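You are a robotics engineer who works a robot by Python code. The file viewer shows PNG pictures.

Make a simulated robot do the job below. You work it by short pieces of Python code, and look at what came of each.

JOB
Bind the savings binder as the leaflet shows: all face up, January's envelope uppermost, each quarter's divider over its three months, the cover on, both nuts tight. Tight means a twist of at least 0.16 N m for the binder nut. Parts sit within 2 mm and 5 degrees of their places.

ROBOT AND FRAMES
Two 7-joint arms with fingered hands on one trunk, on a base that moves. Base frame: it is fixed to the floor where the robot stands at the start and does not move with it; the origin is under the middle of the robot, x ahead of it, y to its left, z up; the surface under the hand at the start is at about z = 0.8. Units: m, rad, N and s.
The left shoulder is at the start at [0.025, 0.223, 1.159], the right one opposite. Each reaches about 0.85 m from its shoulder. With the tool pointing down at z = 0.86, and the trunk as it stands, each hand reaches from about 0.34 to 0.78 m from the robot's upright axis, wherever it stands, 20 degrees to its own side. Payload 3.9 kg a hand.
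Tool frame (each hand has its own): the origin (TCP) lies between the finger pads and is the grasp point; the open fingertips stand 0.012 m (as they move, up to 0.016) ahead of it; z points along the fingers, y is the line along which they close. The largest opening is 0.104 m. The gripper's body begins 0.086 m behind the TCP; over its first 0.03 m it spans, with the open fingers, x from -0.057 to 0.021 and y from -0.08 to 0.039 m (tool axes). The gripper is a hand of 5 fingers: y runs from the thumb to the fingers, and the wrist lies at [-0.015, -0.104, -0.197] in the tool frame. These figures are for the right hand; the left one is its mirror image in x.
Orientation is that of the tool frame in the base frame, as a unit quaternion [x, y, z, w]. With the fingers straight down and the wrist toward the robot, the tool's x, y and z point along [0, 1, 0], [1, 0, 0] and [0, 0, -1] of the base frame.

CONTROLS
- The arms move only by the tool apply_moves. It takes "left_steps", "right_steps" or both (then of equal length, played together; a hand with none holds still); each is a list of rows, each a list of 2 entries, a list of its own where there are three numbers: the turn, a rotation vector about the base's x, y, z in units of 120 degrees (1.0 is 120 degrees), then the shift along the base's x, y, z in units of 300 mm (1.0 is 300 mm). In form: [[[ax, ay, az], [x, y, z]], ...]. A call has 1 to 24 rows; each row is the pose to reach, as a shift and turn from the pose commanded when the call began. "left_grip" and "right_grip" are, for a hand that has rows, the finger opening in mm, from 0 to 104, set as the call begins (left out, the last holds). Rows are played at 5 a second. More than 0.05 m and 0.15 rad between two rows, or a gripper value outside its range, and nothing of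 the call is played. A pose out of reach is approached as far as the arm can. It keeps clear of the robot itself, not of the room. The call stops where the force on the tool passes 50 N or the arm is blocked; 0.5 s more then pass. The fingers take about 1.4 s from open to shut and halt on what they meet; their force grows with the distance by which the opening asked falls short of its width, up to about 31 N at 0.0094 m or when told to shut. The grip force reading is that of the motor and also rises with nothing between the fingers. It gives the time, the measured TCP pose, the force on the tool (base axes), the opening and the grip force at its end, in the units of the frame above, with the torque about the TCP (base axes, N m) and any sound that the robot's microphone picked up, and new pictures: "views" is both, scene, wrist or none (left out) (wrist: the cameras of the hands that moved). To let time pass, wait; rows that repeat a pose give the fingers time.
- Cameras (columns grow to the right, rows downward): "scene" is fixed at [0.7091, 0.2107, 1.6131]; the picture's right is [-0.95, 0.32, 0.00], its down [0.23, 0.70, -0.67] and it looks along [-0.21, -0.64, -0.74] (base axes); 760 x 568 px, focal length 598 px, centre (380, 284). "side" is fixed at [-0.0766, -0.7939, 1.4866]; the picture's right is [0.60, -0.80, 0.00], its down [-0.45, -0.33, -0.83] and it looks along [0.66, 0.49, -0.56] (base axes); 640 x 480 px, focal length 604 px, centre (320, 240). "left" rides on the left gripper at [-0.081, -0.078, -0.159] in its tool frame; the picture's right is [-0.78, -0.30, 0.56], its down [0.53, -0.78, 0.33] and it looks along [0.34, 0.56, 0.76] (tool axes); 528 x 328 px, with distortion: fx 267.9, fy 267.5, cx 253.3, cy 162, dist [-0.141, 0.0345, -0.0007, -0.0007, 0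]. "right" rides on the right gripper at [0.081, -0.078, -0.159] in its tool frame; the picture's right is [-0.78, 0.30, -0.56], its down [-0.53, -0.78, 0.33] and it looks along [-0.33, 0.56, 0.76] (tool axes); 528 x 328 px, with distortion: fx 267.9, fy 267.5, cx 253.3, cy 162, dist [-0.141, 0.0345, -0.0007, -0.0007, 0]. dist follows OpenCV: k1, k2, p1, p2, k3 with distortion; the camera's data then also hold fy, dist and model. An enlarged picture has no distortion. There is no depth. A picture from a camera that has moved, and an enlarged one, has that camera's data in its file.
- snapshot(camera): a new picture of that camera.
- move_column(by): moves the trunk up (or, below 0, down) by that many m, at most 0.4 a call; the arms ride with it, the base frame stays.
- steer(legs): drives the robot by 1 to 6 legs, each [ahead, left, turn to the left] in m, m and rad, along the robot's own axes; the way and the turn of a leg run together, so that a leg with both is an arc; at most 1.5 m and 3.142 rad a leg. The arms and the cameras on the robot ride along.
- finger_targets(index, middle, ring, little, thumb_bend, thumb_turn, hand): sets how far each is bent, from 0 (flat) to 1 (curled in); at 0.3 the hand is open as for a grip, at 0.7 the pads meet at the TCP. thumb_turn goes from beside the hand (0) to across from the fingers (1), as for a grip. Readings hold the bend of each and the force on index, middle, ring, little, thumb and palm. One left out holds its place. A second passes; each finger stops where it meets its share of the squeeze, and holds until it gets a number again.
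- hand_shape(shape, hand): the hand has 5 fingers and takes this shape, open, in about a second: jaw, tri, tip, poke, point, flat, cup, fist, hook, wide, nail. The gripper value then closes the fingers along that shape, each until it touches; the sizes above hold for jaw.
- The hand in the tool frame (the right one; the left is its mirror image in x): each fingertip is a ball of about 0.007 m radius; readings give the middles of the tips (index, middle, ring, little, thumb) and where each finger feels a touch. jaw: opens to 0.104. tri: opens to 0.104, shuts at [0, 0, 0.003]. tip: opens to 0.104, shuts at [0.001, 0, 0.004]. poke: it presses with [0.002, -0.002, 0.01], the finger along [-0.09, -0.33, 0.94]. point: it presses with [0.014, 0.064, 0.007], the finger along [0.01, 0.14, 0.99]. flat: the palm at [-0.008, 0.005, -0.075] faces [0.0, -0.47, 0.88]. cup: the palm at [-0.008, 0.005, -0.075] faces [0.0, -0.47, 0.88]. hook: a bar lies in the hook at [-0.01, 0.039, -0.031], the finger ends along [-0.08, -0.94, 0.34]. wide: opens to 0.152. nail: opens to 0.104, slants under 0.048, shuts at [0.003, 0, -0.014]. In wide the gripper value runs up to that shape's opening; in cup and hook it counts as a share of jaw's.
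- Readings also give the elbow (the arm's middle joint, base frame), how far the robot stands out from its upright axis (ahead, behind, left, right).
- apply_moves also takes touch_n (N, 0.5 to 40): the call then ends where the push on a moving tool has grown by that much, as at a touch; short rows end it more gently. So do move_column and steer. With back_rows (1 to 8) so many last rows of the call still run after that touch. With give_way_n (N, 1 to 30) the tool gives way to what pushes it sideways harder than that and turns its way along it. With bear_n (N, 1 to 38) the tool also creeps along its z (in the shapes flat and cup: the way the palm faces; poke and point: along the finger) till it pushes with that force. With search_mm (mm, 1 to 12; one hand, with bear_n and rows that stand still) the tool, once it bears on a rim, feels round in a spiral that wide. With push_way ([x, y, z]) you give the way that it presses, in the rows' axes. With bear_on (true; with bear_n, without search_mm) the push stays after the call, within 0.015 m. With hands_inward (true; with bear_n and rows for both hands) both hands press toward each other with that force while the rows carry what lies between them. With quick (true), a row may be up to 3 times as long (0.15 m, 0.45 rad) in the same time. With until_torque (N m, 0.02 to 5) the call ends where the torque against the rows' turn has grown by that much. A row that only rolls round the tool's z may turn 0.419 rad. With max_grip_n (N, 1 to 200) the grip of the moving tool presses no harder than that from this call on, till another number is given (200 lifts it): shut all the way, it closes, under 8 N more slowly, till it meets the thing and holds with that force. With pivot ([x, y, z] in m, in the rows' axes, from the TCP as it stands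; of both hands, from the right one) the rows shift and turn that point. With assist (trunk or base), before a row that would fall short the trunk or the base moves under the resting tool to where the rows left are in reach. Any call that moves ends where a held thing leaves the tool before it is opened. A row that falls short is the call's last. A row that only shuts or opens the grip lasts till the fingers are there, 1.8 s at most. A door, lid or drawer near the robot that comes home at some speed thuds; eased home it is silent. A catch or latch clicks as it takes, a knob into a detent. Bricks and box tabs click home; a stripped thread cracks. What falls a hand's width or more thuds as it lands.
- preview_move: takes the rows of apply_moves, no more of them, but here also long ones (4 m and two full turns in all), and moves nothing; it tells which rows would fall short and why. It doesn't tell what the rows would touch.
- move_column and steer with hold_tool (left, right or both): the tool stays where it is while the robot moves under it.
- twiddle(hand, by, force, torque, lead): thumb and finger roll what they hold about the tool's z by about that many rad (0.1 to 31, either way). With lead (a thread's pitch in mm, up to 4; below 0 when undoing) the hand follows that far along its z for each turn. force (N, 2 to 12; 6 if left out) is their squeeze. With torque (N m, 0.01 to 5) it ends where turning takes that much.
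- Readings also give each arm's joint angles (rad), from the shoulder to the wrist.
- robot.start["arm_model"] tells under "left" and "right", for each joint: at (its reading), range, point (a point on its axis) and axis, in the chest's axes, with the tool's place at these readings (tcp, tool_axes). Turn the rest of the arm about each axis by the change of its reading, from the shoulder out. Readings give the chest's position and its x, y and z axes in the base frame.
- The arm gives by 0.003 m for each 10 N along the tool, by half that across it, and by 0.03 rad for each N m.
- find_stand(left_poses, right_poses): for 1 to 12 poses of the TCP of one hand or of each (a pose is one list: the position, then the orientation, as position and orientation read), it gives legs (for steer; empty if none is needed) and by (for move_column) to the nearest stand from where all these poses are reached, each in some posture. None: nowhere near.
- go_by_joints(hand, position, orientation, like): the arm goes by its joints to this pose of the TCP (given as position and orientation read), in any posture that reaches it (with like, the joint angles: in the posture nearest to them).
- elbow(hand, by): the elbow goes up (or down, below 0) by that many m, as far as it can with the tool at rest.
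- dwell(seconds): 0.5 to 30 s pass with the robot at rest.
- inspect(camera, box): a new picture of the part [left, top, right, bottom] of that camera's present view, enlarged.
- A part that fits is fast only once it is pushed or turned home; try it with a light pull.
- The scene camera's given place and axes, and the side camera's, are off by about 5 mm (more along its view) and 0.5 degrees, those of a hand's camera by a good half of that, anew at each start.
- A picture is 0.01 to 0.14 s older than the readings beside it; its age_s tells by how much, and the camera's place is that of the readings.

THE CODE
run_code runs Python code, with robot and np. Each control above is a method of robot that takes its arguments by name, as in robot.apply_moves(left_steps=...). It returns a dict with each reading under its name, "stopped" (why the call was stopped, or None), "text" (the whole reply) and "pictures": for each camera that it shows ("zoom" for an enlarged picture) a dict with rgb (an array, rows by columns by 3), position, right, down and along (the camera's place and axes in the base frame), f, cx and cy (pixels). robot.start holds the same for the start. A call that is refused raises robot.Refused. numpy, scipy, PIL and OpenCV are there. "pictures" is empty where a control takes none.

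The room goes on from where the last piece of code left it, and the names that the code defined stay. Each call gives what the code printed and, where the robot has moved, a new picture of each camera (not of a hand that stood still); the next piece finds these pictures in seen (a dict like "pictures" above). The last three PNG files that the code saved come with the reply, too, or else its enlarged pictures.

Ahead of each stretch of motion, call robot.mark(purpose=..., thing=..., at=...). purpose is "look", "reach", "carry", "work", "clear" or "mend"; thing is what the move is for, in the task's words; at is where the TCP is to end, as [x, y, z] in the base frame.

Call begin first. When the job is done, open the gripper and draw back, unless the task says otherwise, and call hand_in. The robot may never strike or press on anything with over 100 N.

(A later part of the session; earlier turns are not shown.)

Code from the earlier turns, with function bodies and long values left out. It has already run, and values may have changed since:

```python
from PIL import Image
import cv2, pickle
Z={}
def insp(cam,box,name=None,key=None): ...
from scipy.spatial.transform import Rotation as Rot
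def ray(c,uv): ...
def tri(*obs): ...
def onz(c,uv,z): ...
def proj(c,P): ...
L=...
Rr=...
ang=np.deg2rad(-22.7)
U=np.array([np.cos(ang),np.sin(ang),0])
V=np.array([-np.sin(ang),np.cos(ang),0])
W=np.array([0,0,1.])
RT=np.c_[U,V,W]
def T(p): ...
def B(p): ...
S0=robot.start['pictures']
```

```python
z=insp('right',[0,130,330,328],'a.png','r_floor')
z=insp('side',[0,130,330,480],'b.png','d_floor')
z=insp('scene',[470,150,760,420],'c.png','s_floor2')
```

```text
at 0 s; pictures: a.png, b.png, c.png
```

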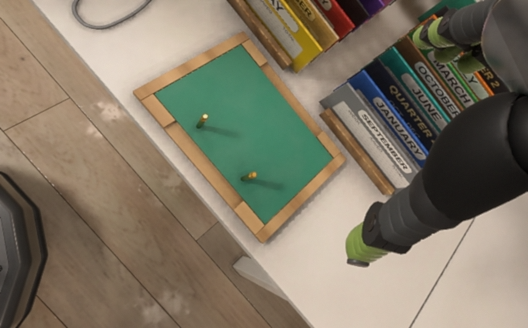

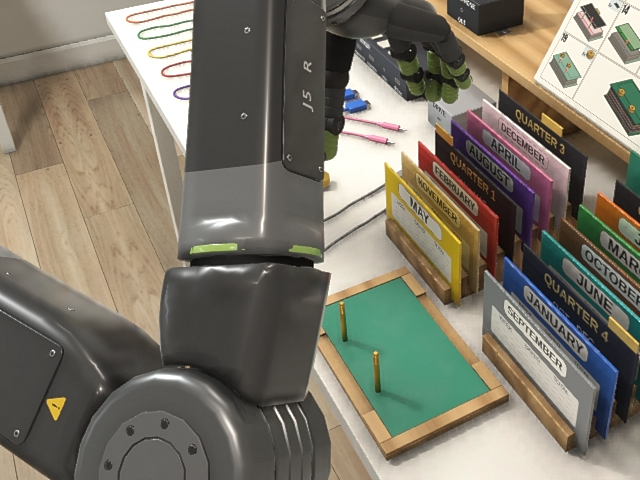

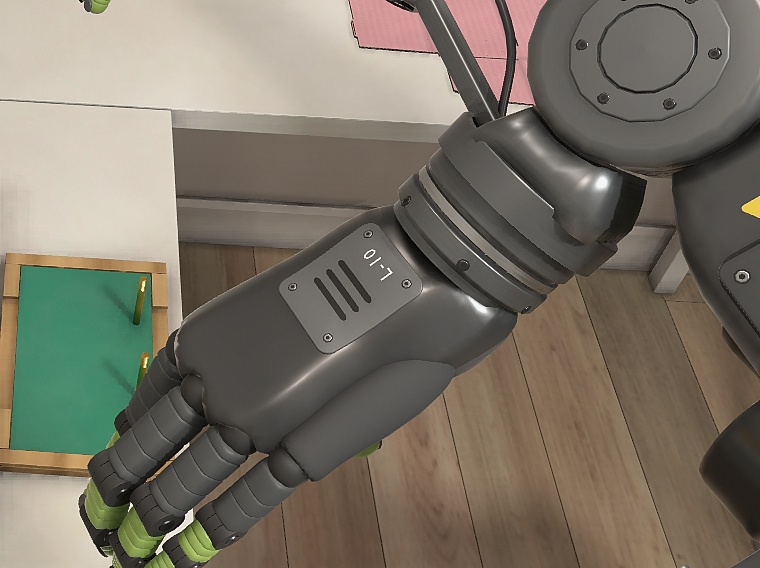

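```python
print('leg',T(onz(Z['r_floor'],(237,266),0.0)))
for zz in (0.2,0.3): print('base edge',zz,[np.linalg.norm(onz(Z['r_floor'],p,zz)[:2]) for p in [(47,250),(38,208),(5,172),(30,305)]])
from scipy.optimize import least_squares
AM=robot.start['arm_model']
def fk(h,q,pts=False):
    m=AM[h];Rm=np.eye(3);t=np.zeros(3);P=[]
    for i in range(7):
        a=np.array(m['axis'][i]);a=a/np.linalg.norm(a);p=np.array(m['point'][i])
        P.append(Rm@p+t)
        Ri=Rot.from_rotvec(a*(q[i]-m['at'][i])).as_matrix()
        t=Rm@(p-Ri@p)+t;Rm=Rm@Ri
    pos=Rm@np.array(m['tcp'])+t;Rt=Rm@np.array(m['tool_axes']).T
    return (pos,Rt,np.array(P)) if pts else (pos,Rt)
CH0=np.array(robot.start['chest position']);CA0=np.array(robot.start['chest axes']).T
for h in ('left','right'):
    p,Rm=fk(h,robot.start[h+'_joint angles']);print(CH0+CA0@p,robot.start[h+'_position'],Rot.from_matrix(CA0@Rm).as_quat())
def ik(h,pos,Rm,q0,ch,ca,w=0.02):
    pl=ca.T@(pos-ch);Rl=ca.T@Rm;rg=np.array(AM[h]['range'])
    def f(q):
        p,R_=fk(h,q);return np.r_[(p-pl)*10,Rot.from_matrix(R_@Rl.T).as_rotvec()*2,w*(q-q0)]
    s=least_squares(f,np.clip(q0,rg[:,0]+.03,rg[:,1]-.03),bounds=(rg[:,0]+.02,rg[:,1]-.02))
    p,R_,P=fk(h,s.x,True)
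    return s.x,np.linalg.norm(p-pl),np.linalg.norm(Rot.from_matrix(R_@Rl.T).as_rotvec()),(ca@P.T).T+ch
def Rtool(h,lay=0.,tilt=0.):
    # lay: 0 = sheet upright, 90 = flat. tilt: fingers dip below the horizontal in the sheet's plane (deg)
    s=1 if h=='right' else -1
    t=np.deg2rad(tilt)
    z=s*V*np.cos(t)-W*np.sin(t);y=U;x=np.cross(y,z)
    return Rot.from_rotvec(V*np.deg2rad(lay)).as_matrix()@np.c_[x,y,z]
print(T(Rtool('right',90).T),T(Rtool('left',90).T))
def stand(u,v,dz=0):
    Rz=Rot.from_rotvec([0,0,ang]).as_matrix()
    return B([u,v,dz])+Rz@CH0,Rz@CA0
for su,sv,dz in [(0.15,-0.18,0),(0.19,-0.19,0),(0.19,-0.19,0.06)]:
    ch,ca=stand(su,sv,dz);print('STAND',su,sv,dz)
    for h,ps in (('right',[((0.614,-0.40,0.872),0,8),((0.807,-0.41,0.95),0,0),((0.807,-0.41,1.03),0,0),((0.55,-0.28,0.86),80,0),((0.55,-0.28,0.96),80,0)]),
                 ('left',[((0.614,0.0,0.872),0,8),((0.785,0.0,0.925),0,0),((0.785,0.0,1.02),0,0),((0.55,-0.115,0.86),80,0),((0.55,-0.115,0.96),80,0)])):
        q0=np.array([0.6,0.7,0.0,1.3,0.5,-1.0,0.0])
        for p,lay,tl in ps:
            q,e,er,P=ik(h,B(p),Rtool(h,lay,tl),q0,ch,ca)
            print(h,p,lay,np.round(q,2),round(e,4),round(er,3),'elb',np.round(T(P[3]),3),'wr',np.round(T(P[5]),3))
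```

```text
leg [ 0.4689 -0.4866  0.    ]
base edge 0.2 [np.float64(0.2823697127823611), np.float64(0.2798548264335398), np.float64(0.27287852822683684), np.float64(0.2765388152920236)]
base edge 0.3 [np.float64(0.29580200570940546), np.float64(0.292472373876727), np.float64(0.2812742470951502), np.float64(0.2880846445332489)]
[ 0.5014 -0.036   1.1729] [0.5026, -0.0388, 1.1726] [ 0.707   0.7072 -0.001   0.0006]
[ 0.3474 -0.4131  1.1434] [0.349, -0.4159, 1.144] [ 0.7072  0.707  -0.001   0.0004]
[[ 1. -0.  0.]
 [ 0. -0. -1.]
 [-0.  1.  0.]] [[-1.  0. -0.]
 [ 0. -0. -1.]
 [ 0. -1. -0.]]
STAND 0.15 -0.18 0
right (0.614, -0.4, 0.872) 0 [ 0.18  0.21  0.4   1.57  1.55 -1.35  0.15] 0.0 0.0 elb [ 0.234 -0.479  0.844] wr [ 0.51  -0.597  0.885]
right (0.807, -0.41, 0.95) 0 [ 0.92  0.2   0.49  0.66  1.33 -1.38 -0.04] 0.0 0.0 elb [ 0.43  -0.478  0.967] wr [ 0.703 -0.607  0.935]
right (0.807, -0.41, 1.03) 0 [ 0.93  0.21  0.4   0.9   1.35 -1.38  0.22] 0.0 0.0 elb [ 0.432 -0.479  0.969] wr [ 0.703 -0.607  1.015]
right (0.55, -0.28, 0.86) 80 [ 0.19  0.16  0.11  1.89  1.13 -1.79  1.78] 0.0 0.0 elb [ 0.239 -0.458  0.841] wr [ 0.517 -0.477  0.96 ]
right (0.55, -0.28, 0.96) 80 [ 0.35  0.47 -0.07  2.04  1.42 -1.65  2.15] 0.0 0.0 elb [ 0.281 -0.549  0.884] wr [ 0.517 -0.477  1.06 ]
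left (0.614, 0.0, 0.872) 0 [ 0.15  0.17  0.31  1.64  1.52 -1.26  0.18] 0.0 0.0 elb [0.224 0.106 0.839] wr [0.51  0.197 0.885]
left (0.785, 0.0, 0.925) 0 [ 0.76  0.11  0.41  0.9   1.38 -1.31  0.03] 0.0 0.0 elb [0.399 0.086 0.922] wr [0.681 0.197 0.91 ]
left (0.785, 0.0, 1.02) 0 [ 0.78  0.14  0.31  1.15  1.37 -1.3   0.33] 0.0 0.0 elb [0.405 0.096 0.93 ] wr [0.681 0.197 1.005]
left (0.55, -0.115, 0.86) 80 [ 0.2  -0.01  0.13  1.91  0.96 -1.86  1.75] 0.0 0.0 elb [0.243 0.042 0.837] wr [0.517 0.082 0.96 ]
left (0.55, -0.115, 0.96) 80 [ 0.37  0.26 -0.04  2.06  1.25 -1.79  2.16] 0.0 0.0 elb [0.292 0.126 0.862] wr [0.517 0.082 1.06 ]
STAND 0.19 -0.19 0
right (0.614, -0.4, 0.872) 0 [ 0.05  0.2   0.4   1.72  1.59 -1.32  0.17] 0.0 0.0 elb [ 0.232 -0.486  0.838] wr [ 0.51  -0.597  0.885]
right (0.807, -0.41, 0.95) 0 [ 0.72  0.18  0.42  1.01  1.42 -1.38  0.12] 0.0 0.0 elb [ 0.429 -0.478  0.918] wr [ 0.703 -0.607  0.935]
right (0.807, -0.41, 1.03) 0 [ 0.76  0.21  0.35  1.19  1.42 -1.36  0.36] 0.0 0.0 elb [ 0.437 -0.489  0.929] wr [ 0.703 -0.607  1.015]
right (0.55, -0.28, 0.86) 80 [ 0.07  0.21  0.07  2.03  1.17 -1.72  1.84] 0.0 0.0 elb [ 0.24  -0.484  0.838] wr [ 0.517 -0.477  0.96 ]
right (0.55, -0.28, 0.96) 80 [ 0.26  0.54 -0.09  2.19  1.44 -1.57  2.22] 0.0 0.0 elb [ 0.291 -0.581  0.886] wr [ 0.517 -0.477  1.06 ]
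left (0.614, 0.0, 0.872) 0 [ 0.03  0.19  0.36  1.75  1.57 -1.27  0.19] 0.0 0.0 elb [0.226 0.101 0.837] wr [0.51  0.197 0.885]
left (0.785, 0.0, 0.925) 0 [ 0.61  0.12  0.38  1.14  1.44 -1.33  0.13] 0.0 0.0 elb [0.401 0.081 0.892] wr [0.681 0.197 0.91 ]
left (0.785, 0.0, 1.02) 0 [ 0.65  0.18  0.29  1.35  1.43 -1.3   0.42] 0.0 0.0 elb [0.412 0.099 0.904] wr [0.681 0.197 1.005]
left (0.55, -0.115, 0.86) 80 [ 0.07  0.13  0.07  2.04  1.1  -1.77  1.83] 0.0 0.0 elb [0.242 0.078 0.834] wr [0.517 0.082 0.96 ]
left (0.55, -0.115, 0.96) 80 [ 0.27  0.46 -0.1   2.2   1.38 -1.62  2.24] 0.0 0.0 elb [0.297 0.176 0.874] wr [0.517 0.082 1.06 ]
STAND 0.19 -0.19 0.06
right (0.614, -0.4, 0.872) 0 [ 0.06  0.14  0.43  1.53  1.58 -1.36 -0.03] 0.0 0.0 elb [ 0.236 -0.468  0.895] wr [ 0.51  -0.597  0.885]
right (0.807, -0.41, 0.95) 0 [ 0.74  0.16  0.49  0.79  1.39 -1.39 -0.09] 0.0 0.0 elb [ 0.434 -0.476  0.982] wr [ 0.703 -0.607  0.935]
right (0.807, -0.41, 1.03) 0 [ 0.73  0.18  0.4   1.06  1.42 -1.37  0.19] 0.0 0.0 elb [ 0.43 -0.48  0.98] wr [ 0.703 -0.607  1.015]
right (0.55, -0.28, 0.86) 80 [ 0.02  0.1   0.13  1.89  1.06 -1.72  1.61] 0.0 0.0 elb [ 0.223 -0.447  0.891] wr [ 0.517 -0.477  0.96 ]
right (0.55, -0.28, 0.96) 80 [ 0.12  0.34  0.    2.11  1.28 -1.67  2.  ] 0.0 0.0 elb [ 0.257 -0.522  0.911] wr [ 0.517 -0.477  1.06 ]
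left (0.614, 0.0, 0.872) 0 [ 0.04  0.12  0.39  1.57  1.56 -1.31 -0.02] 0.0 0.0 elb [0.23  0.081 0.893] wr [0.51  0.197 0.885]
left (0.785, 0.0, 0.925) 0 [ 0.63  0.1   0.46  0.92  1.42 -1.35 -0.09] 0.0 0.0 elb [0.406 0.076 0.955] wr [0.681 0.197 0.91 ]
left (0.785, 0.0, 1.02) 0 [ 0.61  0.14  0.34  1.23  1.44 -1.31  0.24] 0.0 0.0 elb [0.403 0.087 0.954] wr [0.681 0.197 1.005]
left (0.55, -0.115, 0.86) 80 [ 0.02  0.04  0.12  1.9   1.   -1.73  1.61] 0.0 0.0 elb [0.224 0.05  0.89 ] wr [0.517 0.082 0.96 ]
left (0.55, -0.115, 0.96) 80 [ 0.13  0.25  0.01  2.12  1.2  -1.73  2.  ] 0.0 0.0 elb [0.26  0.114 0.903] wr [0.517 0.082 1.06 ]
at 0 s; pictures: none, as the robot has not moved
```

```python
LOG=[]
def show(r,hands=('left','right'),extra=()):
    print('t',r.get('time_s'),'stopped',r.get('stopped'))
    for h in hands:
        if h+'_position' in r:
            print(h,'T',np.round(T(r[h+'_position']),4),'q',r[h+'_orientation'],'F',np.round(T(r[h+'_force']),1),'M',np.round(T(r[h+'_torque']),2),'open',r[h+'_opening'],'gf',r[h+'_grip_force'],'ff',r.get(h+'_finger forces'))
            print('   j',r[h+'_joint angles'],'elb',np.round(T(r[h+'_elbow']),3))
    for e in extra: print(e,r.get(e))
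robot.mark(purpose='reach',thing='stand in front of the binder jig',at=[0.555,-0.469,1.233])
r=robot.move_column(by=0.06)
show(r,extra=('chest position','chest axes'))
r=robot.steer(legs=[[0.1518,-0.2153,-0.396]])
print(r['text'])
```

```text
t 1.4 stopped None
left T [0.4794 0.1575 1.2309] q [0.707, 0.708, 0.0, -0.001] F [-0.9 -0.3 -0.7] M [ 0.   -0.01 -0.01] open 0.1036 gf 0.0 ff [0.0, 0.0, 0.1, 0.0, 0.0, 0.1]
   j [1.644, 0.031, -0.939, 1.436, 0.843, -1.983, 1.054] elb [0.228 0.331 1.251]
right T [ 0.4818 -0.2483  1.2017] q [0.708, 0.707, 0.0, 0.001] F [ 0.8 -0.3  0.9] M [-0.03 -0.03  0.04] open 0.1035 gf 0.0 ff [0.0, 0.0, 0.1, 0.0, 0.0, 0.1]
   j [0.565, 1.473, 0.183, 2.072, 1.525, -1.695, 0.483] elb [ 0.252 -0.487  1.204]
chest position [-0.0251, -0.0024, 1.2195]
chest axes [[0.9999, 0.0001, -0.0144], [0.0, 1.0, 0.0024], [0.0144, -0.0024, 0.9999]]
time_s: 4.0
left_position: [0.5529, -0.4685, 1.2333]
left_orientation: [0.833, 0.554, 0.001, -0.001]
left_force: [-0.7, 0.4, 0.5]
left_torque: [-0.05, -0.01, 0.0]
left_opening: 0.1036
left_grip_force: 0.0
left_shape: jaw
left_bend: [0.3, 0.3, 0.3, 0.3, 0.3, 0.97]
left_finger forces: [0.0, 0.0, 0.0, 0.0, 0.0, 0.0]
left_fingertips: [[-0.0062, 0.0577, 0.0037], [0.0104, 0.0589, 0.0034], [0.0272, 0.0598, -0.0001], [0.0424, 0.0569, -0.0189], [0.0, -0.0592, 0.0029]]
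left_joint angles: [1.646, 0.033, -0.939, 1.438, 0.845, -1.983, 1.054]
left_elbow: [0.5038, -0.1679, 1.2509]
right_position: [0.2639, -0.7567, 1.2023]
right_orientation: [0.832, 0.554, 0.001, 0.001]
right_force: [-0.3, -0.2, 0.0]
right_torque: [0.0, 0.02, 0.02]
right_opening: 0.1035
right_grip_force: 0.0
right_shape: jaw
right_bend: [0.3, 0.3, 0.3, 0.3, 0.3, 0.97]
right_finger forces: [0.0, 0.0, 0.0, 0.0, 0.0, 0.0]
right_fingertips: [[0.0057, 0.0578, 0.002], [-0.0112, 0.0587, 0.0034], [-0.0276, 0.0597, -0.0006], [-0.043, 0.0571, -0.0187], [0.0005, -0.0588, 0.0024]]
right_joint angles: [0.567, 1.477, 0.182, 2.072, 1.529, -1.693, 0.485]
right_elbow: [-0.066, -0.7625, 1.2059]
trunk travel left (down, up): [-0.334, 0.057]
robot x, y, heading: [0.1045, -0.2375, -0.398]
stands out: [0.578, 0.346, 0.288, 0.62]
chest position: [0.0807, -0.2323, 1.221]
chest axes: [[0.9218, -0.3873, -0.0139], [0.3874, 0.9219, 0.0021], [0.012, -0.0073, 0.9999]]
at 4 s; pictures: scene, right, left, side
```

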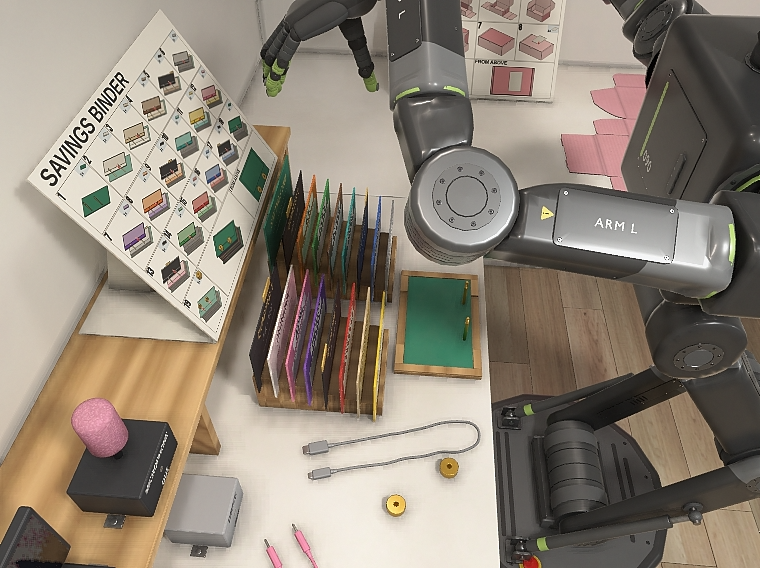

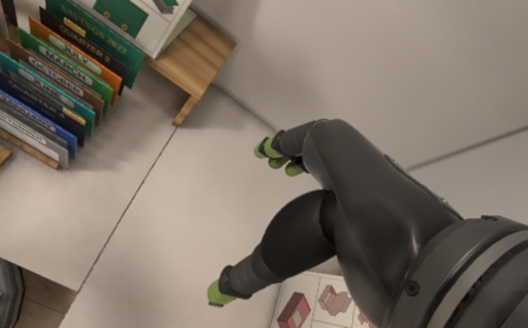

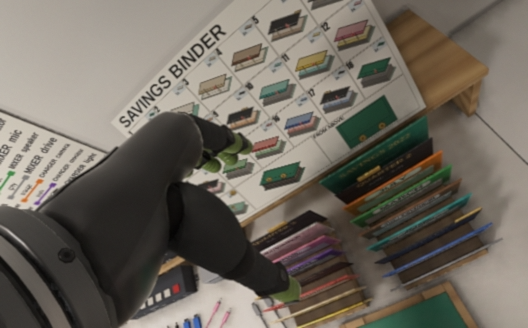

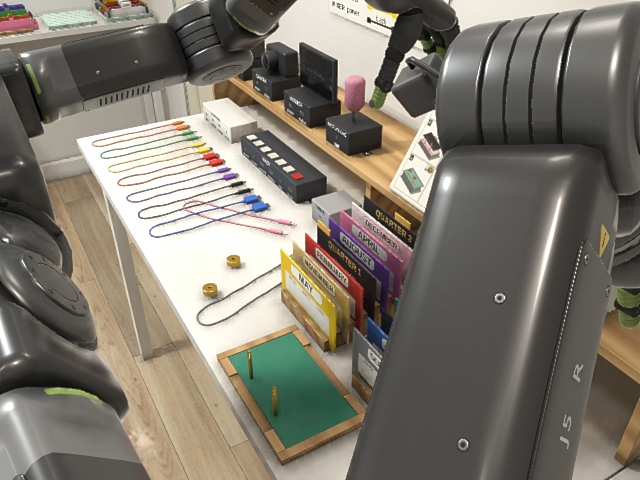

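```python
S1=dict(seen)
z=insp('side',[190,240,290,320],'a.png','d_nuts')
z=insp('side',[215,335,322,425],'b.png','d_posts')
z=insp('scene',[410,262,530,362],'c.png','s_posts')
```

```text
at 4 s; pictures: a.png, b.png, c.png
```

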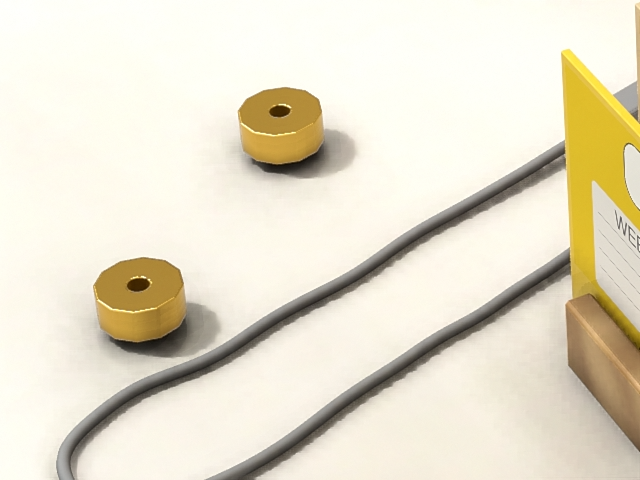

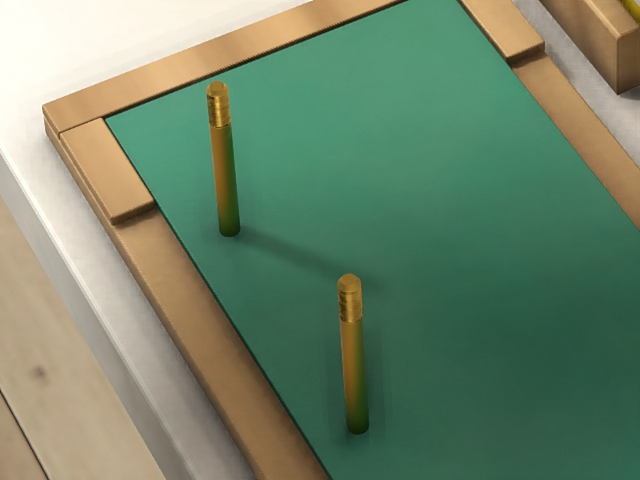

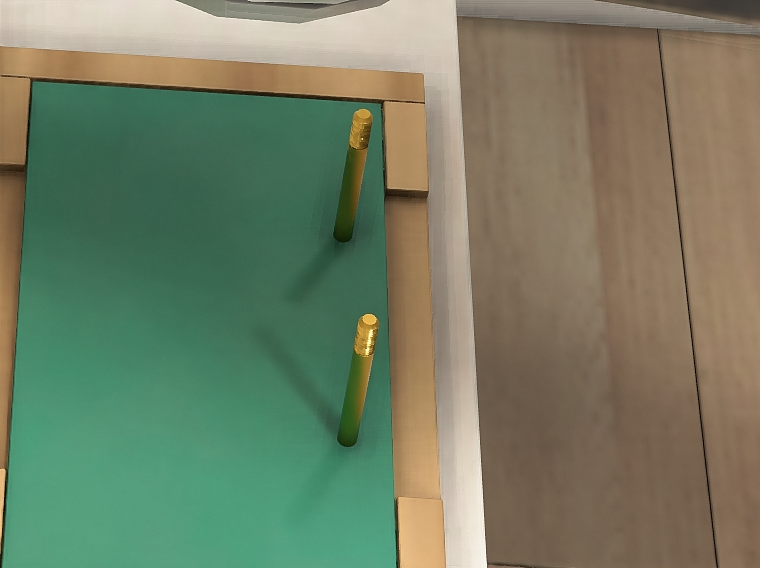

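```python
z=insp('left',[310,110,510,300],'a.png','l1_R')
z=insp('left',[245,200,395,328],'b.png','l1_L')
z=insp('right',[0,0,200,180],'c.png','r1_R')
```

```text
at 4 s; pictures: a.png, b.png, c.png
```

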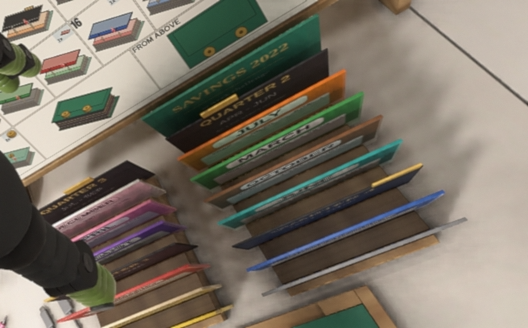

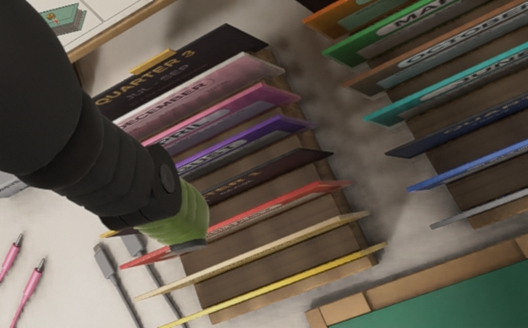

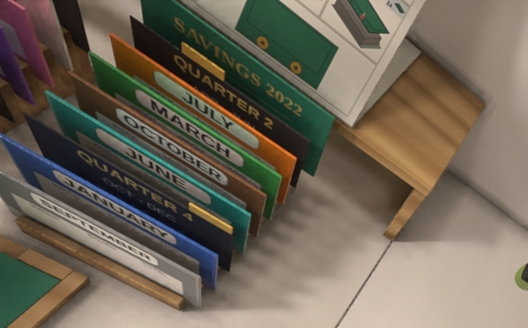

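```python
OBS=[]
def ob(cam,c,name,uv,s=1.5): OBS.append((cam,{k:v for k,v in c.items() if k!='rgb'},name,np.array(uv,float),s))
for k,(sr,sl,dr,dl) in L.items():
    ob('scene',Z['s_L'],k+'R',sr);ob('scene',Z['s_L'],k+'L',sl);ob('side',Z['d_L'],k+'R',dr);ob('side',Z['d_L'],k+'L',dl)
for k,(sr,sl,dr,dl) in Rr.items():
    ob('scene',Z['s_R'],k+'R',sr);ob('scene',Z['s_R'],k+'L',sl);ob('side',Z['d_R'],k+'R',dr);ob('side',Z['d_R'],k+'L',dl)
for n,a,b in [('postR',(362.5,115),(349.5,279)),('postL',(369,320),(217.5,86.5))]:
    ob('scene',Z['s_posts'],n,a,.8);ob('side',Z['d_posts'],n,b,.8)
for n,a,b in [('nut1',(533,166),(139,284)),('nut2',(197,404),(280,110))]:
    ob('scene',Z['s_nuts'],n,a,1);ob('side',Z['d_nuts'],n,b,1)
ob('left',Z['l_nuts'],'nut1',(357,270),1);ob('left',Z['l_nuts'],'nut2',(303,226),1)
for n,a,b in [('cFR',(232,67),(495,303)),('cNR',(524,84),(267,412)),('cFL',(207,481),(288,38)),('jFR',(199,39),(539,310)),('jNR',(559,60),(252,450)),('jFL',(164,511),(298,15))]:
    ob('scene',Z['s_jig'],n,a,2);ob('side',Z['d_jig'],n,b,2)
for n,uv in [('postR',(253,175)),('postL',(205,117)),('cFR',(333,156)),('cNR',(263,223)),('cFL',(241,43)),('jFR',(347,159)),('jNR',(263,243)),('jFL',(244,31))]:
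    ob('right',Z['r_floor'],n,uv,1)
for n,uv in [('CovR',(319,15)),('CovL',(142,119)),('Q2R',(328,49)),('JulR',(346,70)),('JulL',(178,158)),('MarR',(363,92)),('MarL',(191,179)),('OctR',(382,116)),('OctL',(206,201)),('JunR',(401,140)),('JunL',(219,223)),('Q4L',(233,246)),('JanR',(444,192)),('JanL',(248,270)),('SepR',(467,219)),('SepL',(263,294))]:
    ob('left',Z['l1_R'],n,uv,1.2)
for n,uv in [('Q3R',(225,23)),('DecR',(245,53)),('FebL',(121,266)),('NovL',(137,297))]:
    ob('left',Z['l1_L'],n,uv,1.5)
for n,uv in [('JanR',(217,256)),('JunR',(250,214)),('JunL',(46,91)),('OctR',(265,196)),('OctL',(69,70)),('MarR',(280,176)),('MarL',(90,52)),('JulR',(295,158)),('JulL',(111,34)),('Q2R',(310,139)),('Q2L',(131,16)),('CovR',(335,116)),('SepR',(200,277))]:
    ob('right',Z['r1_R'],n,uv,1.2)
CAMS=['scene','side','left','right']
CAL={c:np.zeros(6) for c in CAMS}
def corr(cam,c,x=None):
    x=CAL[cam] if x is None else x
    M=np.c_[c['right'],c['down'],c['along']]
    M2=M@Rot.from_rotvec(x[3:]).as_matrix()
    d=dict(c);d['position']=np.array(c['position'])+M@x[:3];d['right'],d['down'],d['along']=M2.T
    return d
PTS={}
LN=list(L);RN=list(Rr)
def bundle(extra=None,verbose=True):
    names=sorted({o[2] for o in OBS if isinstance(o[2],str)})
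    P0=np.array([tri(*[(o[1],o[3]) for o in OBS if o[2]==n])[0] for n in names]);idx={n:i for i,n in enumerate(names)}
    sig={'scene':np.r_[.004,.004,.007,[.007]*3],'side':np.r_[.004,.004,.007,[.007]*3],'left':np.r_[.0022,.0022,.003,[.004]*3],'right':np.r_[.0022,.0022,.003,[.004]*3]}
    def f(x):
        cal={c:x[6*i:6*i+6] for i,c in enumerate(CAMS)};P=x[24:].reshape(-1,3);r=[]
        for cam,c,n,uv,s in OBS:
            p=P[idx[n]] if isinstance(n,str) else np.array(n)
            r.append((proj(corr(cam,c,cal[cam]),p)[0]-uv)/s)
        for c in CAMS:r.append(cal[c]/sig[c])
        g=lambda n:P[idx[n]]
        r.append([(g('postL')[2]-g('postR')[2])/.0003,(g('nut1')[2]-g('nut2')[2])/.0003,(g('cFR')[2]-g('cFL')[2])/.0005,(g('cFR')[2]-g('cNR')[2])/.0005])
        for NN in (LN,RN[:-1]):
            for i,n in enumerate(NN):
                r.append([(g(n+'L')[2]-g(n+'R')[2])/.0007,(g(n+'L')[2]+g(n+'R')[2]-g(LN[i]+'L')[2]-g(LN[i]+'R')[2])/.0014,(np.linalg.norm(g(n+'L')-g(n+'R'))-0.18)/.001])
        return np.concatenate(r)
    s=least_squares(f,np.r_[np.concatenate([CAL[c] for c in CAMS]),P0.ravel()],loss='soft_l1',x_scale=0.001)
    for i,c in enumerate(CAMS):CAL[c]=s.x[6*i:6*i+6]
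    for n in names:PTS[n]=s.x[24:].reshape(-1,3)[idx[n]]
    if verbose:
        print('cost',s.cost,len(s.fun))
        for c in CAMS:print(c,CAL[c])
    return s
s=bundle()
for n in PTS:print(n,T(PTS[n]))
```

```text
cost 35.41536952150759 338
scene [-0.0024  0.0013  0.0035  0.0057  0.0043 -0.003 ]
side [ 0.0011  0.0029  0.0002  0.0073 -0.0018 -0.0067]
left [-0.0014 -0.0019  0.0008  0.0009 -0.0037 -0.0004]
right [ 0.0002 -0.0022  0.0009  0.0024 -0.002   0.0027]
AprL [0.7337 0.0048 0.9363]
AprR [ 0.733  -0.1751  0.9364]
AugL [0.7097 0.0051 0.9281]
AugR [ 0.7096 -0.1748  0.9282]
CovL [ 0.8046 -0.2187  0.9789]
CovR [ 0.8046 -0.4141  0.9789]
DecL [0.7578 0.0047 0.9445]
DecR [ 0.7572 -0.1753  0.9444]
FebL [0.6618 0.005  0.9116]
FebR [ 0.6611 -0.1751  0.9116]
JanL [ 0.6366 -0.2255  0.9036]
JanR [ 0.6363 -0.4053  0.9037]
JulL [ 0.7567 -0.226   0.9442]
JulR [ 0.7566 -0.4059  0.9444]
JunL [ 0.6845 -0.2255  0.92  ]
JunR [ 0.6847 -0.4051  0.9202]
MarL [ 0.7325 -0.2257  0.9363]
MarR [ 0.7328 -0.4056  0.9364]
MayL [0.6134 0.0029 0.8962]
MayR [ 0.6132 -0.1738  0.8962]
NovL [0.6376 0.0053 0.9034]
NovR [ 0.6372 -0.1744  0.9037]
OctL [ 0.7084 -0.2258  0.9281]
OctR [ 0.7083 -0.4054  0.9282]
Q1L [0.6857 0.0039 0.92  ]
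Q1R [ 0.6853 -0.1741  0.92  ]
Q2L [ 0.7805 -0.2262  0.9521]
Q2R [ 0.7807 -0.4058  0.9523]
Q3L [0.7821 0.0049 0.9524]
Q3R [ 0.7813 -0.1748  0.9523]
Q4L [ 0.6604 -0.2256  0.9115]
Q4R [ 0.661  -0.4054  0.9117]
SepL [ 0.6127 -0.2252  0.8954]
SepR [ 0.6123 -0.4055  0.8957]
cFL [ 0.5756 -0.1014  0.8044]
cFR [ 0.5747 -0.298   0.8044]
cNR [ 0.4608 -0.2978  0.8044]
jFL [ 0.5894 -0.0884  0.8037]
jFR [ 0.5884 -0.3121  0.8052]
jNR [ 0.4468 -0.312   0.805 ]
nut1 [0.5017 0.0734 0.8083]
nut2 [0.5743 0.1339 0.8086]
postL [ 0.4749 -0.1597  0.8594]
postR [ 0.4747 -0.2398  0.8594]
at 4 s; pictures: none, as the robot has not moved
```

```python
ST={}
def upd(r):
    for k,v in r.items():
        if k not in('pictures','text'): ST[k]=v
    return r
upd(r)
def pose(h): return np.array(ST[h+'_position']),Rot.from_quat(ST[h+'_orientation']).as_matrix()
def dense(h,wps,blend=0.5,start=None):
    p0,R0=pose(h) if start is None else start
    X=[np.zeros(6)];bl=[0]
    for w in wps:
        X.append(np.r_[np.array(w[0])-p0,Rot.from_matrix(w[1]@R0.T).as_rotvec()]);bl.append(w[2] if len(w)>2 else blend)
    X=np.array(X);out=[X[0]]
    def ln(d): return max(np.linalg.norm(d[:3]),np.linalg.norm(d[3:])/3,1e-9)
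    for i in range(1,len(X)-1):
        la,lb=ln(X[i]-X[i-1]),ln(X[i+1]-X[i]);rr=bl[i]
        a=X[i]+(X[i-1]-X[i])*min(0.5,rr/la);b=X[i]+(X[i+1]-X[i])*min(0.5,rr/lb)
        out+=list(np.linspace(out[-1],a,20)[1:])
        for t in np.linspace(0,1,20)[1:]: out.append((1-t)**2*a+2*t*(1-t)*X[i]+t*t*b)
    out+=list(np.linspace(out[-1],X[-1],20)[1:])
    out=np.array(out);s=np.r_[0,np.cumsum([ln(d) for d in np.diff(out,axis=0)])]
    return out,s
def prof(n,a0=0.25,a1=0.25):
    t=np.linspace(0,1,2001);v=np.minimum(1,np.minimum(t/max(a0,1e-6)+.08,(1-t)/max(a1,1e-6)+.08));c=np.r_[0,np.cumsum(v[1:])];c/=c[-1]
    return np.interp(np.arange(1,n+1)/n,t,c)
def mkrows(h,wps,n=None,step=0.04,a0=.25,a1=.25,start=None):
    X,s=dense(h,wps,start=start)
    if n is None:
        n=1
        while np.max(np.diff(np.r_[0,prof(n,a0,a1)]))*s[-1]>step:n+=1
    ss=prof(n,a0,a1)*s[-1]
    return np.array([[np.interp(x,s,X[:,j]) for j in range(6)] for x in ss])
def enc(X): return [[(x[3:]/(2*np.pi/3)).tolist(),(x[:3]/0.3).tolist()] for x in X]
def go(views='none',n=None,step=0.04,a0=.25,a1=.25,left=None,right=None,preview=False,hold=0,**kw):
    hs={h:w for h,w in (('left',left),('right',right)) if w is not None}
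    if n is None: n=max(len(mkrows(h,w,None,step,a0,a1)) for h,w in hs.items())
    args={}
    for h,w in hs.items():
        X=mkrows(h,w,n,step,a0,a1)
        if hold:X=np.vstack([X]+[X[-1:]]*hold)
        args[h+'_steps']=enc(X)
    if preview:
        r=robot.preview_move(**args);print(n,r['text']);return r
    r=robot.apply_moves(views=views,**args,**kw);upd(r);LOG.append({k:v for k,v in r.items() if k!='pictures'})
    return r
UK=lambda k:0.6130+0.02405*k
ZK=lambda k:0.8958+0.00807*k
VE={'left':0.005,'right':-0.4056}
SG={'left':1,'right':-1}
pl,Rl=pose('left');pr,Rr_=pose('right')
def slerp(Ra,Rb,t): return Rot.from_rotvec(Rot.from_matrix(Rb@Ra.T).as_rotvec()*t).as_matrix()@Ra
RL=Rtool('left',0,0);RR=Rtool('right',0,0)
wl=[(B([0.70,0.04,1.15]),slerp(Rl,RL,0.6)),(B([UK(6),0.045,ZK(6)-0.02]),RL)]
wr=[(B([0.62,-0.50,1.08]),slerp(Rr_,RR,0.6)),(B([UK(4),-0.4456,ZK(4)-0.02]),RR)]
go(left=wl,right=wr,preview=True)
```

```text
18 every row is in reach
left fingertips at the last pose, as now bent (base frame): [[0.768, -0.275, 0.931], [0.769, -0.277, 0.914], [0.771, -0.274, 0.897], [0.776, -0.255, 0.882], [0.661, -0.229, 0.925]]
right fingertips at the last pose, as now bent (base frame): [[0.538, -0.704, 0.916], [0.54, -0.703, 0.899], [0.538, -0.707, 0.882], [0.529, -0.724, 0.867], [0.43, -0.659, 0.91]]
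at 4 s; pictures: scene, side
```

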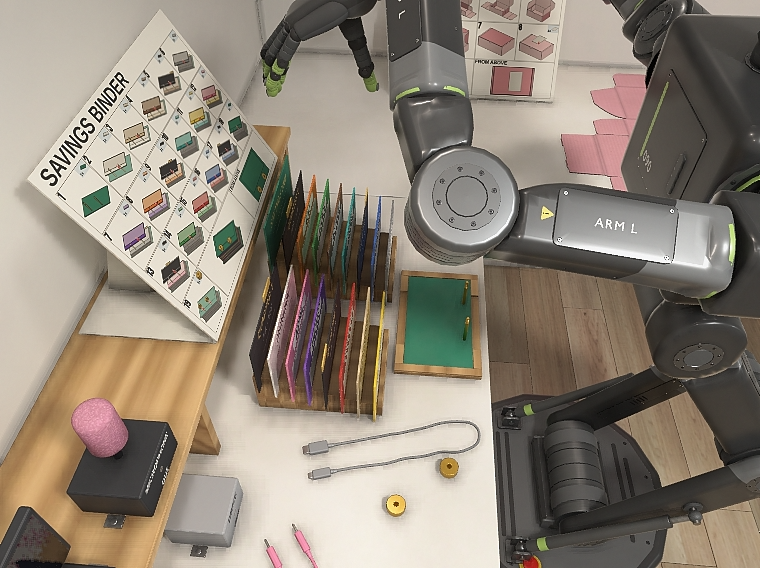

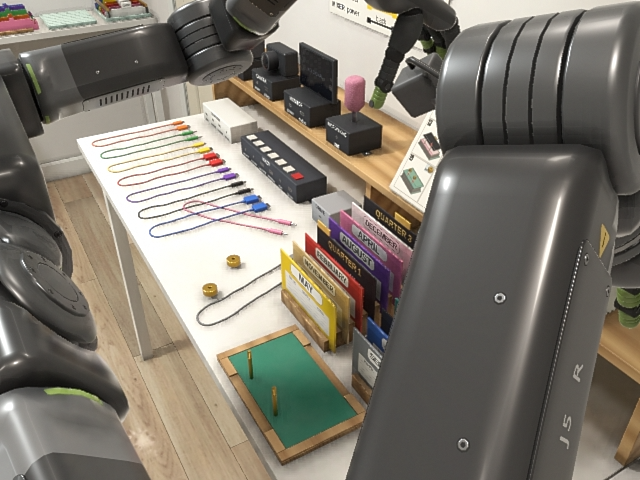

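```python
robot.mark(purpose='reach',thing='December envelope (left hand), October envelope (right hand)',at=wl[-1][0].tolist())
r=go(left=wl,right=wr,left_grip=9,right_grip=9,n=20)
show(r,extra=('left_fingertips','right_fingertips','left_bend','chest position'))
```

```text
t 9.2 stopped None
left T [0.7581 0.0452 0.9255] q [0.59, 0.39, -0.589, 0.392] F [ 0.2  0.2 -0.2] M [ 0.   -0.01  0.02] open 0.008 gf 0.1 ff [0.1, 0.0, 0.0, 0.1, 0.0, 0.0]
   j [0.506, 0.442, -0.103, 0.93, 2.077, -1.114, -0.147] elb [0.361 0.18  0.968]
right T [ 0.7095 -0.4448  0.9105] q [0.59, 0.394, 0.587, -0.391] F [-0.4 -0.6  0.7] M [0.03 0.03 0.03] open 0.008 gf 0.1 ff [0.0, 0.1, 0.0, 0.0, 0.0, 0.0]
   j [0.384, 0.339, 0.284, 1.028, 1.784, -1.34, -0.087] elb [ 0.333 -0.518  0.943]
left_fingertips [[-0.0059, 0.0115, 0.0042], [0.0109, 0.0121, 0.0033], [0.0271, 0.0124, 0.0001], [0.0431, 0.014, -0.0115], [-0.0005, -0.0121, 0.0037]]
right_fingertips [[0.0062, 0.0108, 0.0043], [-0.0108, 0.0118, 0.0036], [-0.0269, 0.0118, -0.0004], [-0.0427, 0.0139, -0.0119], [0.0006, -0.0138, 0.003]]
left_bend [0.67, 0.67, 0.67, 0.66, 0.67, 1.0]
chest position [0.0814, -0.2305, 1.2206]
at 9 s; pictures: scene, right, left, side
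```

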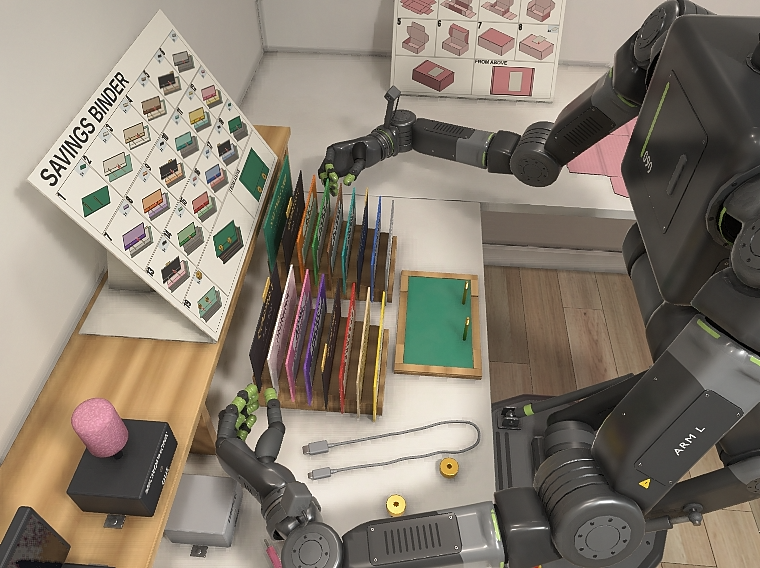

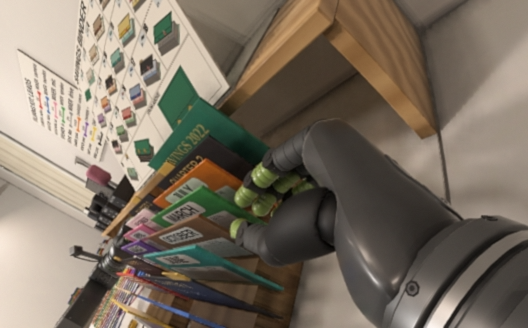

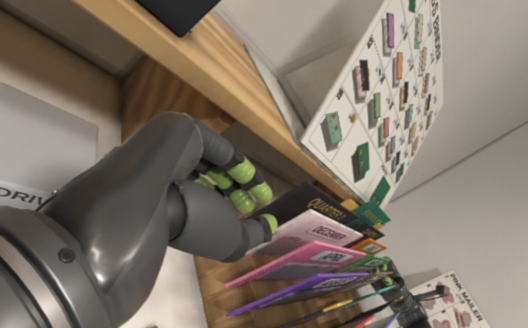

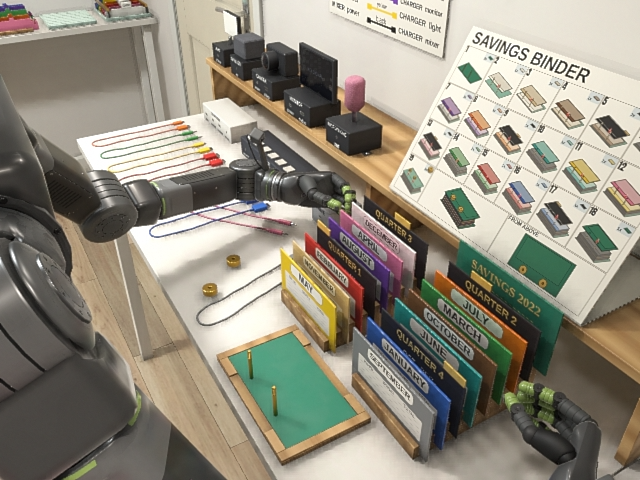

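```python
def overlay(cam,z,pts,name,rad=None,scale=1):
    c=corr(cam,z);im=np.ascontiguousarray(z['rgb'].copy())
    if scale!=1: im=cv2.resize(im,None,fx=scale,fy=scale,interpolation=cv2.INTER_CUBIC)
    for i,p in enumerate(pts):
        uv=proj(c,p)[0]*scale
        rr=2 if rad is None or rad[i]==0 else int(rad[i]*c['f']*scale/np.dot(p-c['position'],c['along']))
        cv2.circle(im,(int(round(uv[0]*8)),int(round(uv[1]*8))),rr*8,(255,0,0) if rr>2 else (0,255,255),1,cv2.LINE_AA,3)
    Image.fromarray(im).save(name)
def tips(h):
    p,Rm=pose(h);return np.array(ST[h+'_fingertips'])@Rm.T+p
def box_at(cam,P,w,c=None):
    c=c or (S0[cam] if cam in('scene','side') else seen[cam])
    uv=proj(corr(cam,c),P)[0];H,Wd=c['rgb'].shape[:2];hh=w*H/Wd
    l=np.clip(uv[0]-w/2,0,Wd-w);t=np.clip(uv[1]-hh/2,0,H-hh)
    return [int(l),int(t),int(l+w),int(t+hh)]
allp=[PTS[n] for n in PTS]
z=insp('scene',box_at('scene',B([0.757,0.04,0.92]),127),key='s_lh');overlay('scene',z,list(tips('left'))+allp,'a.png',[.007]*5+[0]*len(allp))
z=insp('side',box_at('side',B([0.71,-0.45,0.90]),140),key='d_rh');overlay('side',z,list(tips('right'))+allp,'b.png',[.007]*5+[0]*len(allp))
z=insp('left',[180,140,400,328],key='l2');overlay('left',z,list(tips('left'))+allp,'c.png',[.007]*5+[0]*len(allp),2)
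```

```text
at 9 s; pictures: a.png, b.png, c.png
```

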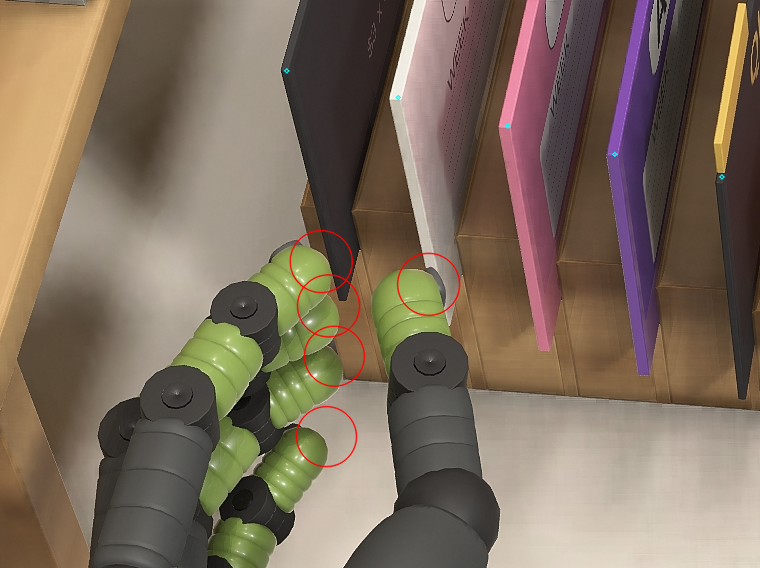

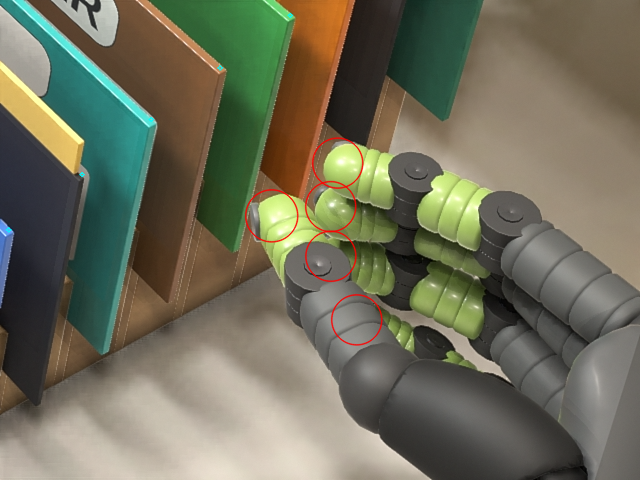

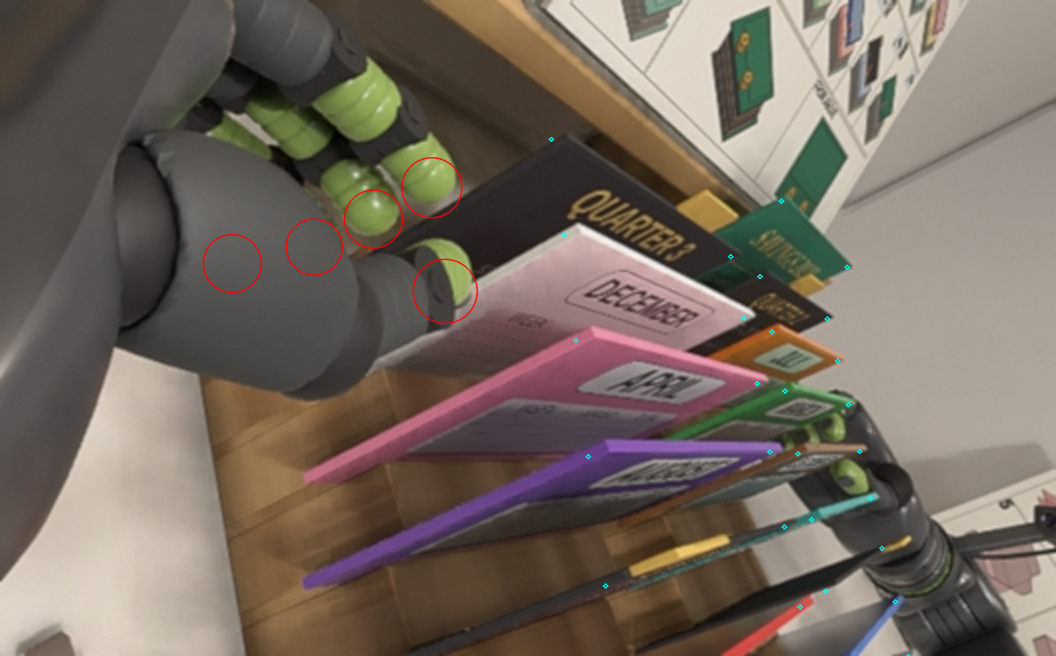

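```python
def save(z,name,scale=1,grid=False):
    im=np.ascontiguousarray(z['rgb'].copy())
    if scale!=1: im=cv2.resize(im,None,fx=scale,fy=scale,interpolation=cv2.INTER_CUBIC)
    Image.fromarray(im).save(name)
z=insp('left',[215,150,385,300],key='l3');save(z,'a.png',2)
z=insp('right',[125,95,305,300],key='r3');save(z,'b.png',2)
z=insp('scene',box_at('scene',B([0.71,-0.43,0.91]),127),key='s_rh');overlay('scene',z,list(tips('right'))+allp,'c.png',[.007]*5+[0]*len(allp))
```

```text
at 9 s; pictures: a.png, b.png, c.png
```

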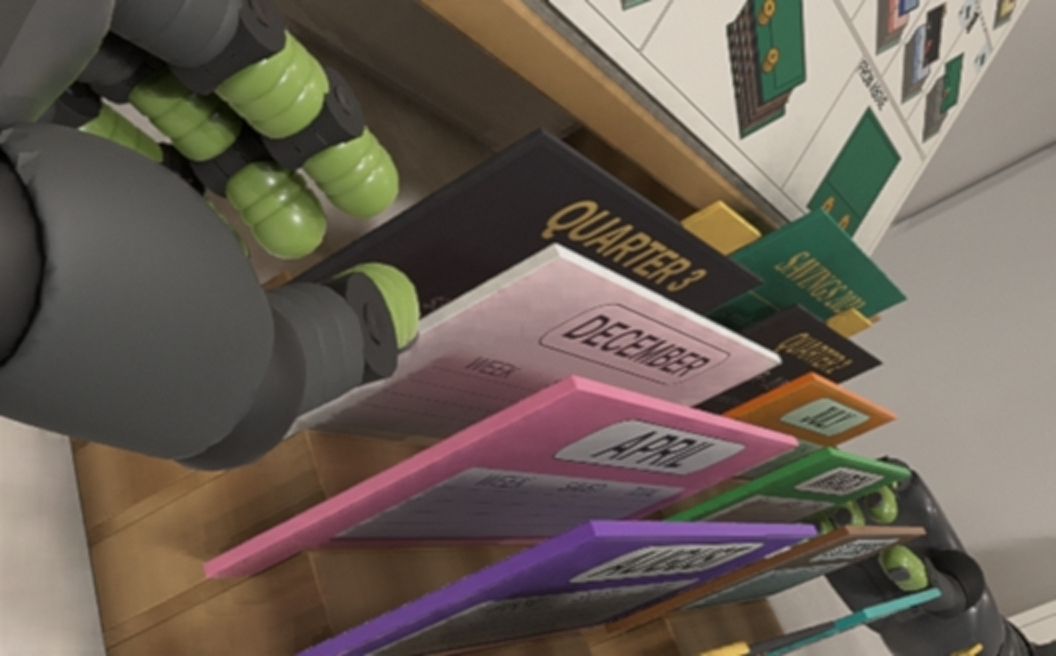

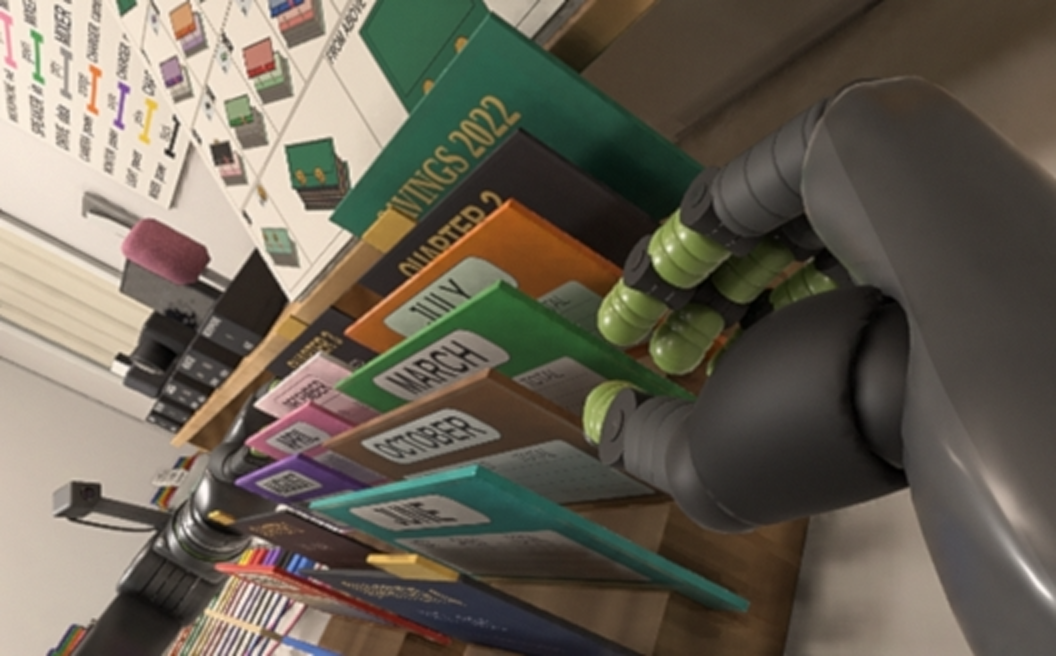

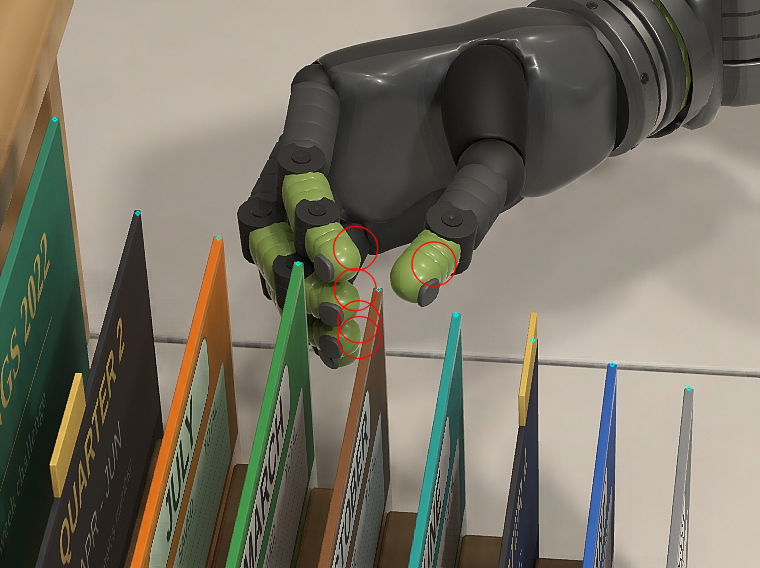

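```python
z=insp('side',box_at('side',B([0.757,0.03,0.92]),107),key='d_lh');overlay('side',z,list(tips('left'))+allp,'a.png',[.007]*5+[0]*len(allp))
z=insp('right',[205,155,325,255],key='r4');overlay('right',z,list(tips('right'))+allp,'b.png',[.007]*5+[0]*len(allp),2)
z=insp('left',[200,145,320,245],key='l4');overlay('left',z,list(tips('left'))+allp,'c.png',[.007]*5+[0]*len(allp),2)
```

```text
at 9 s; pictures: a.png, b.png, c.png
```

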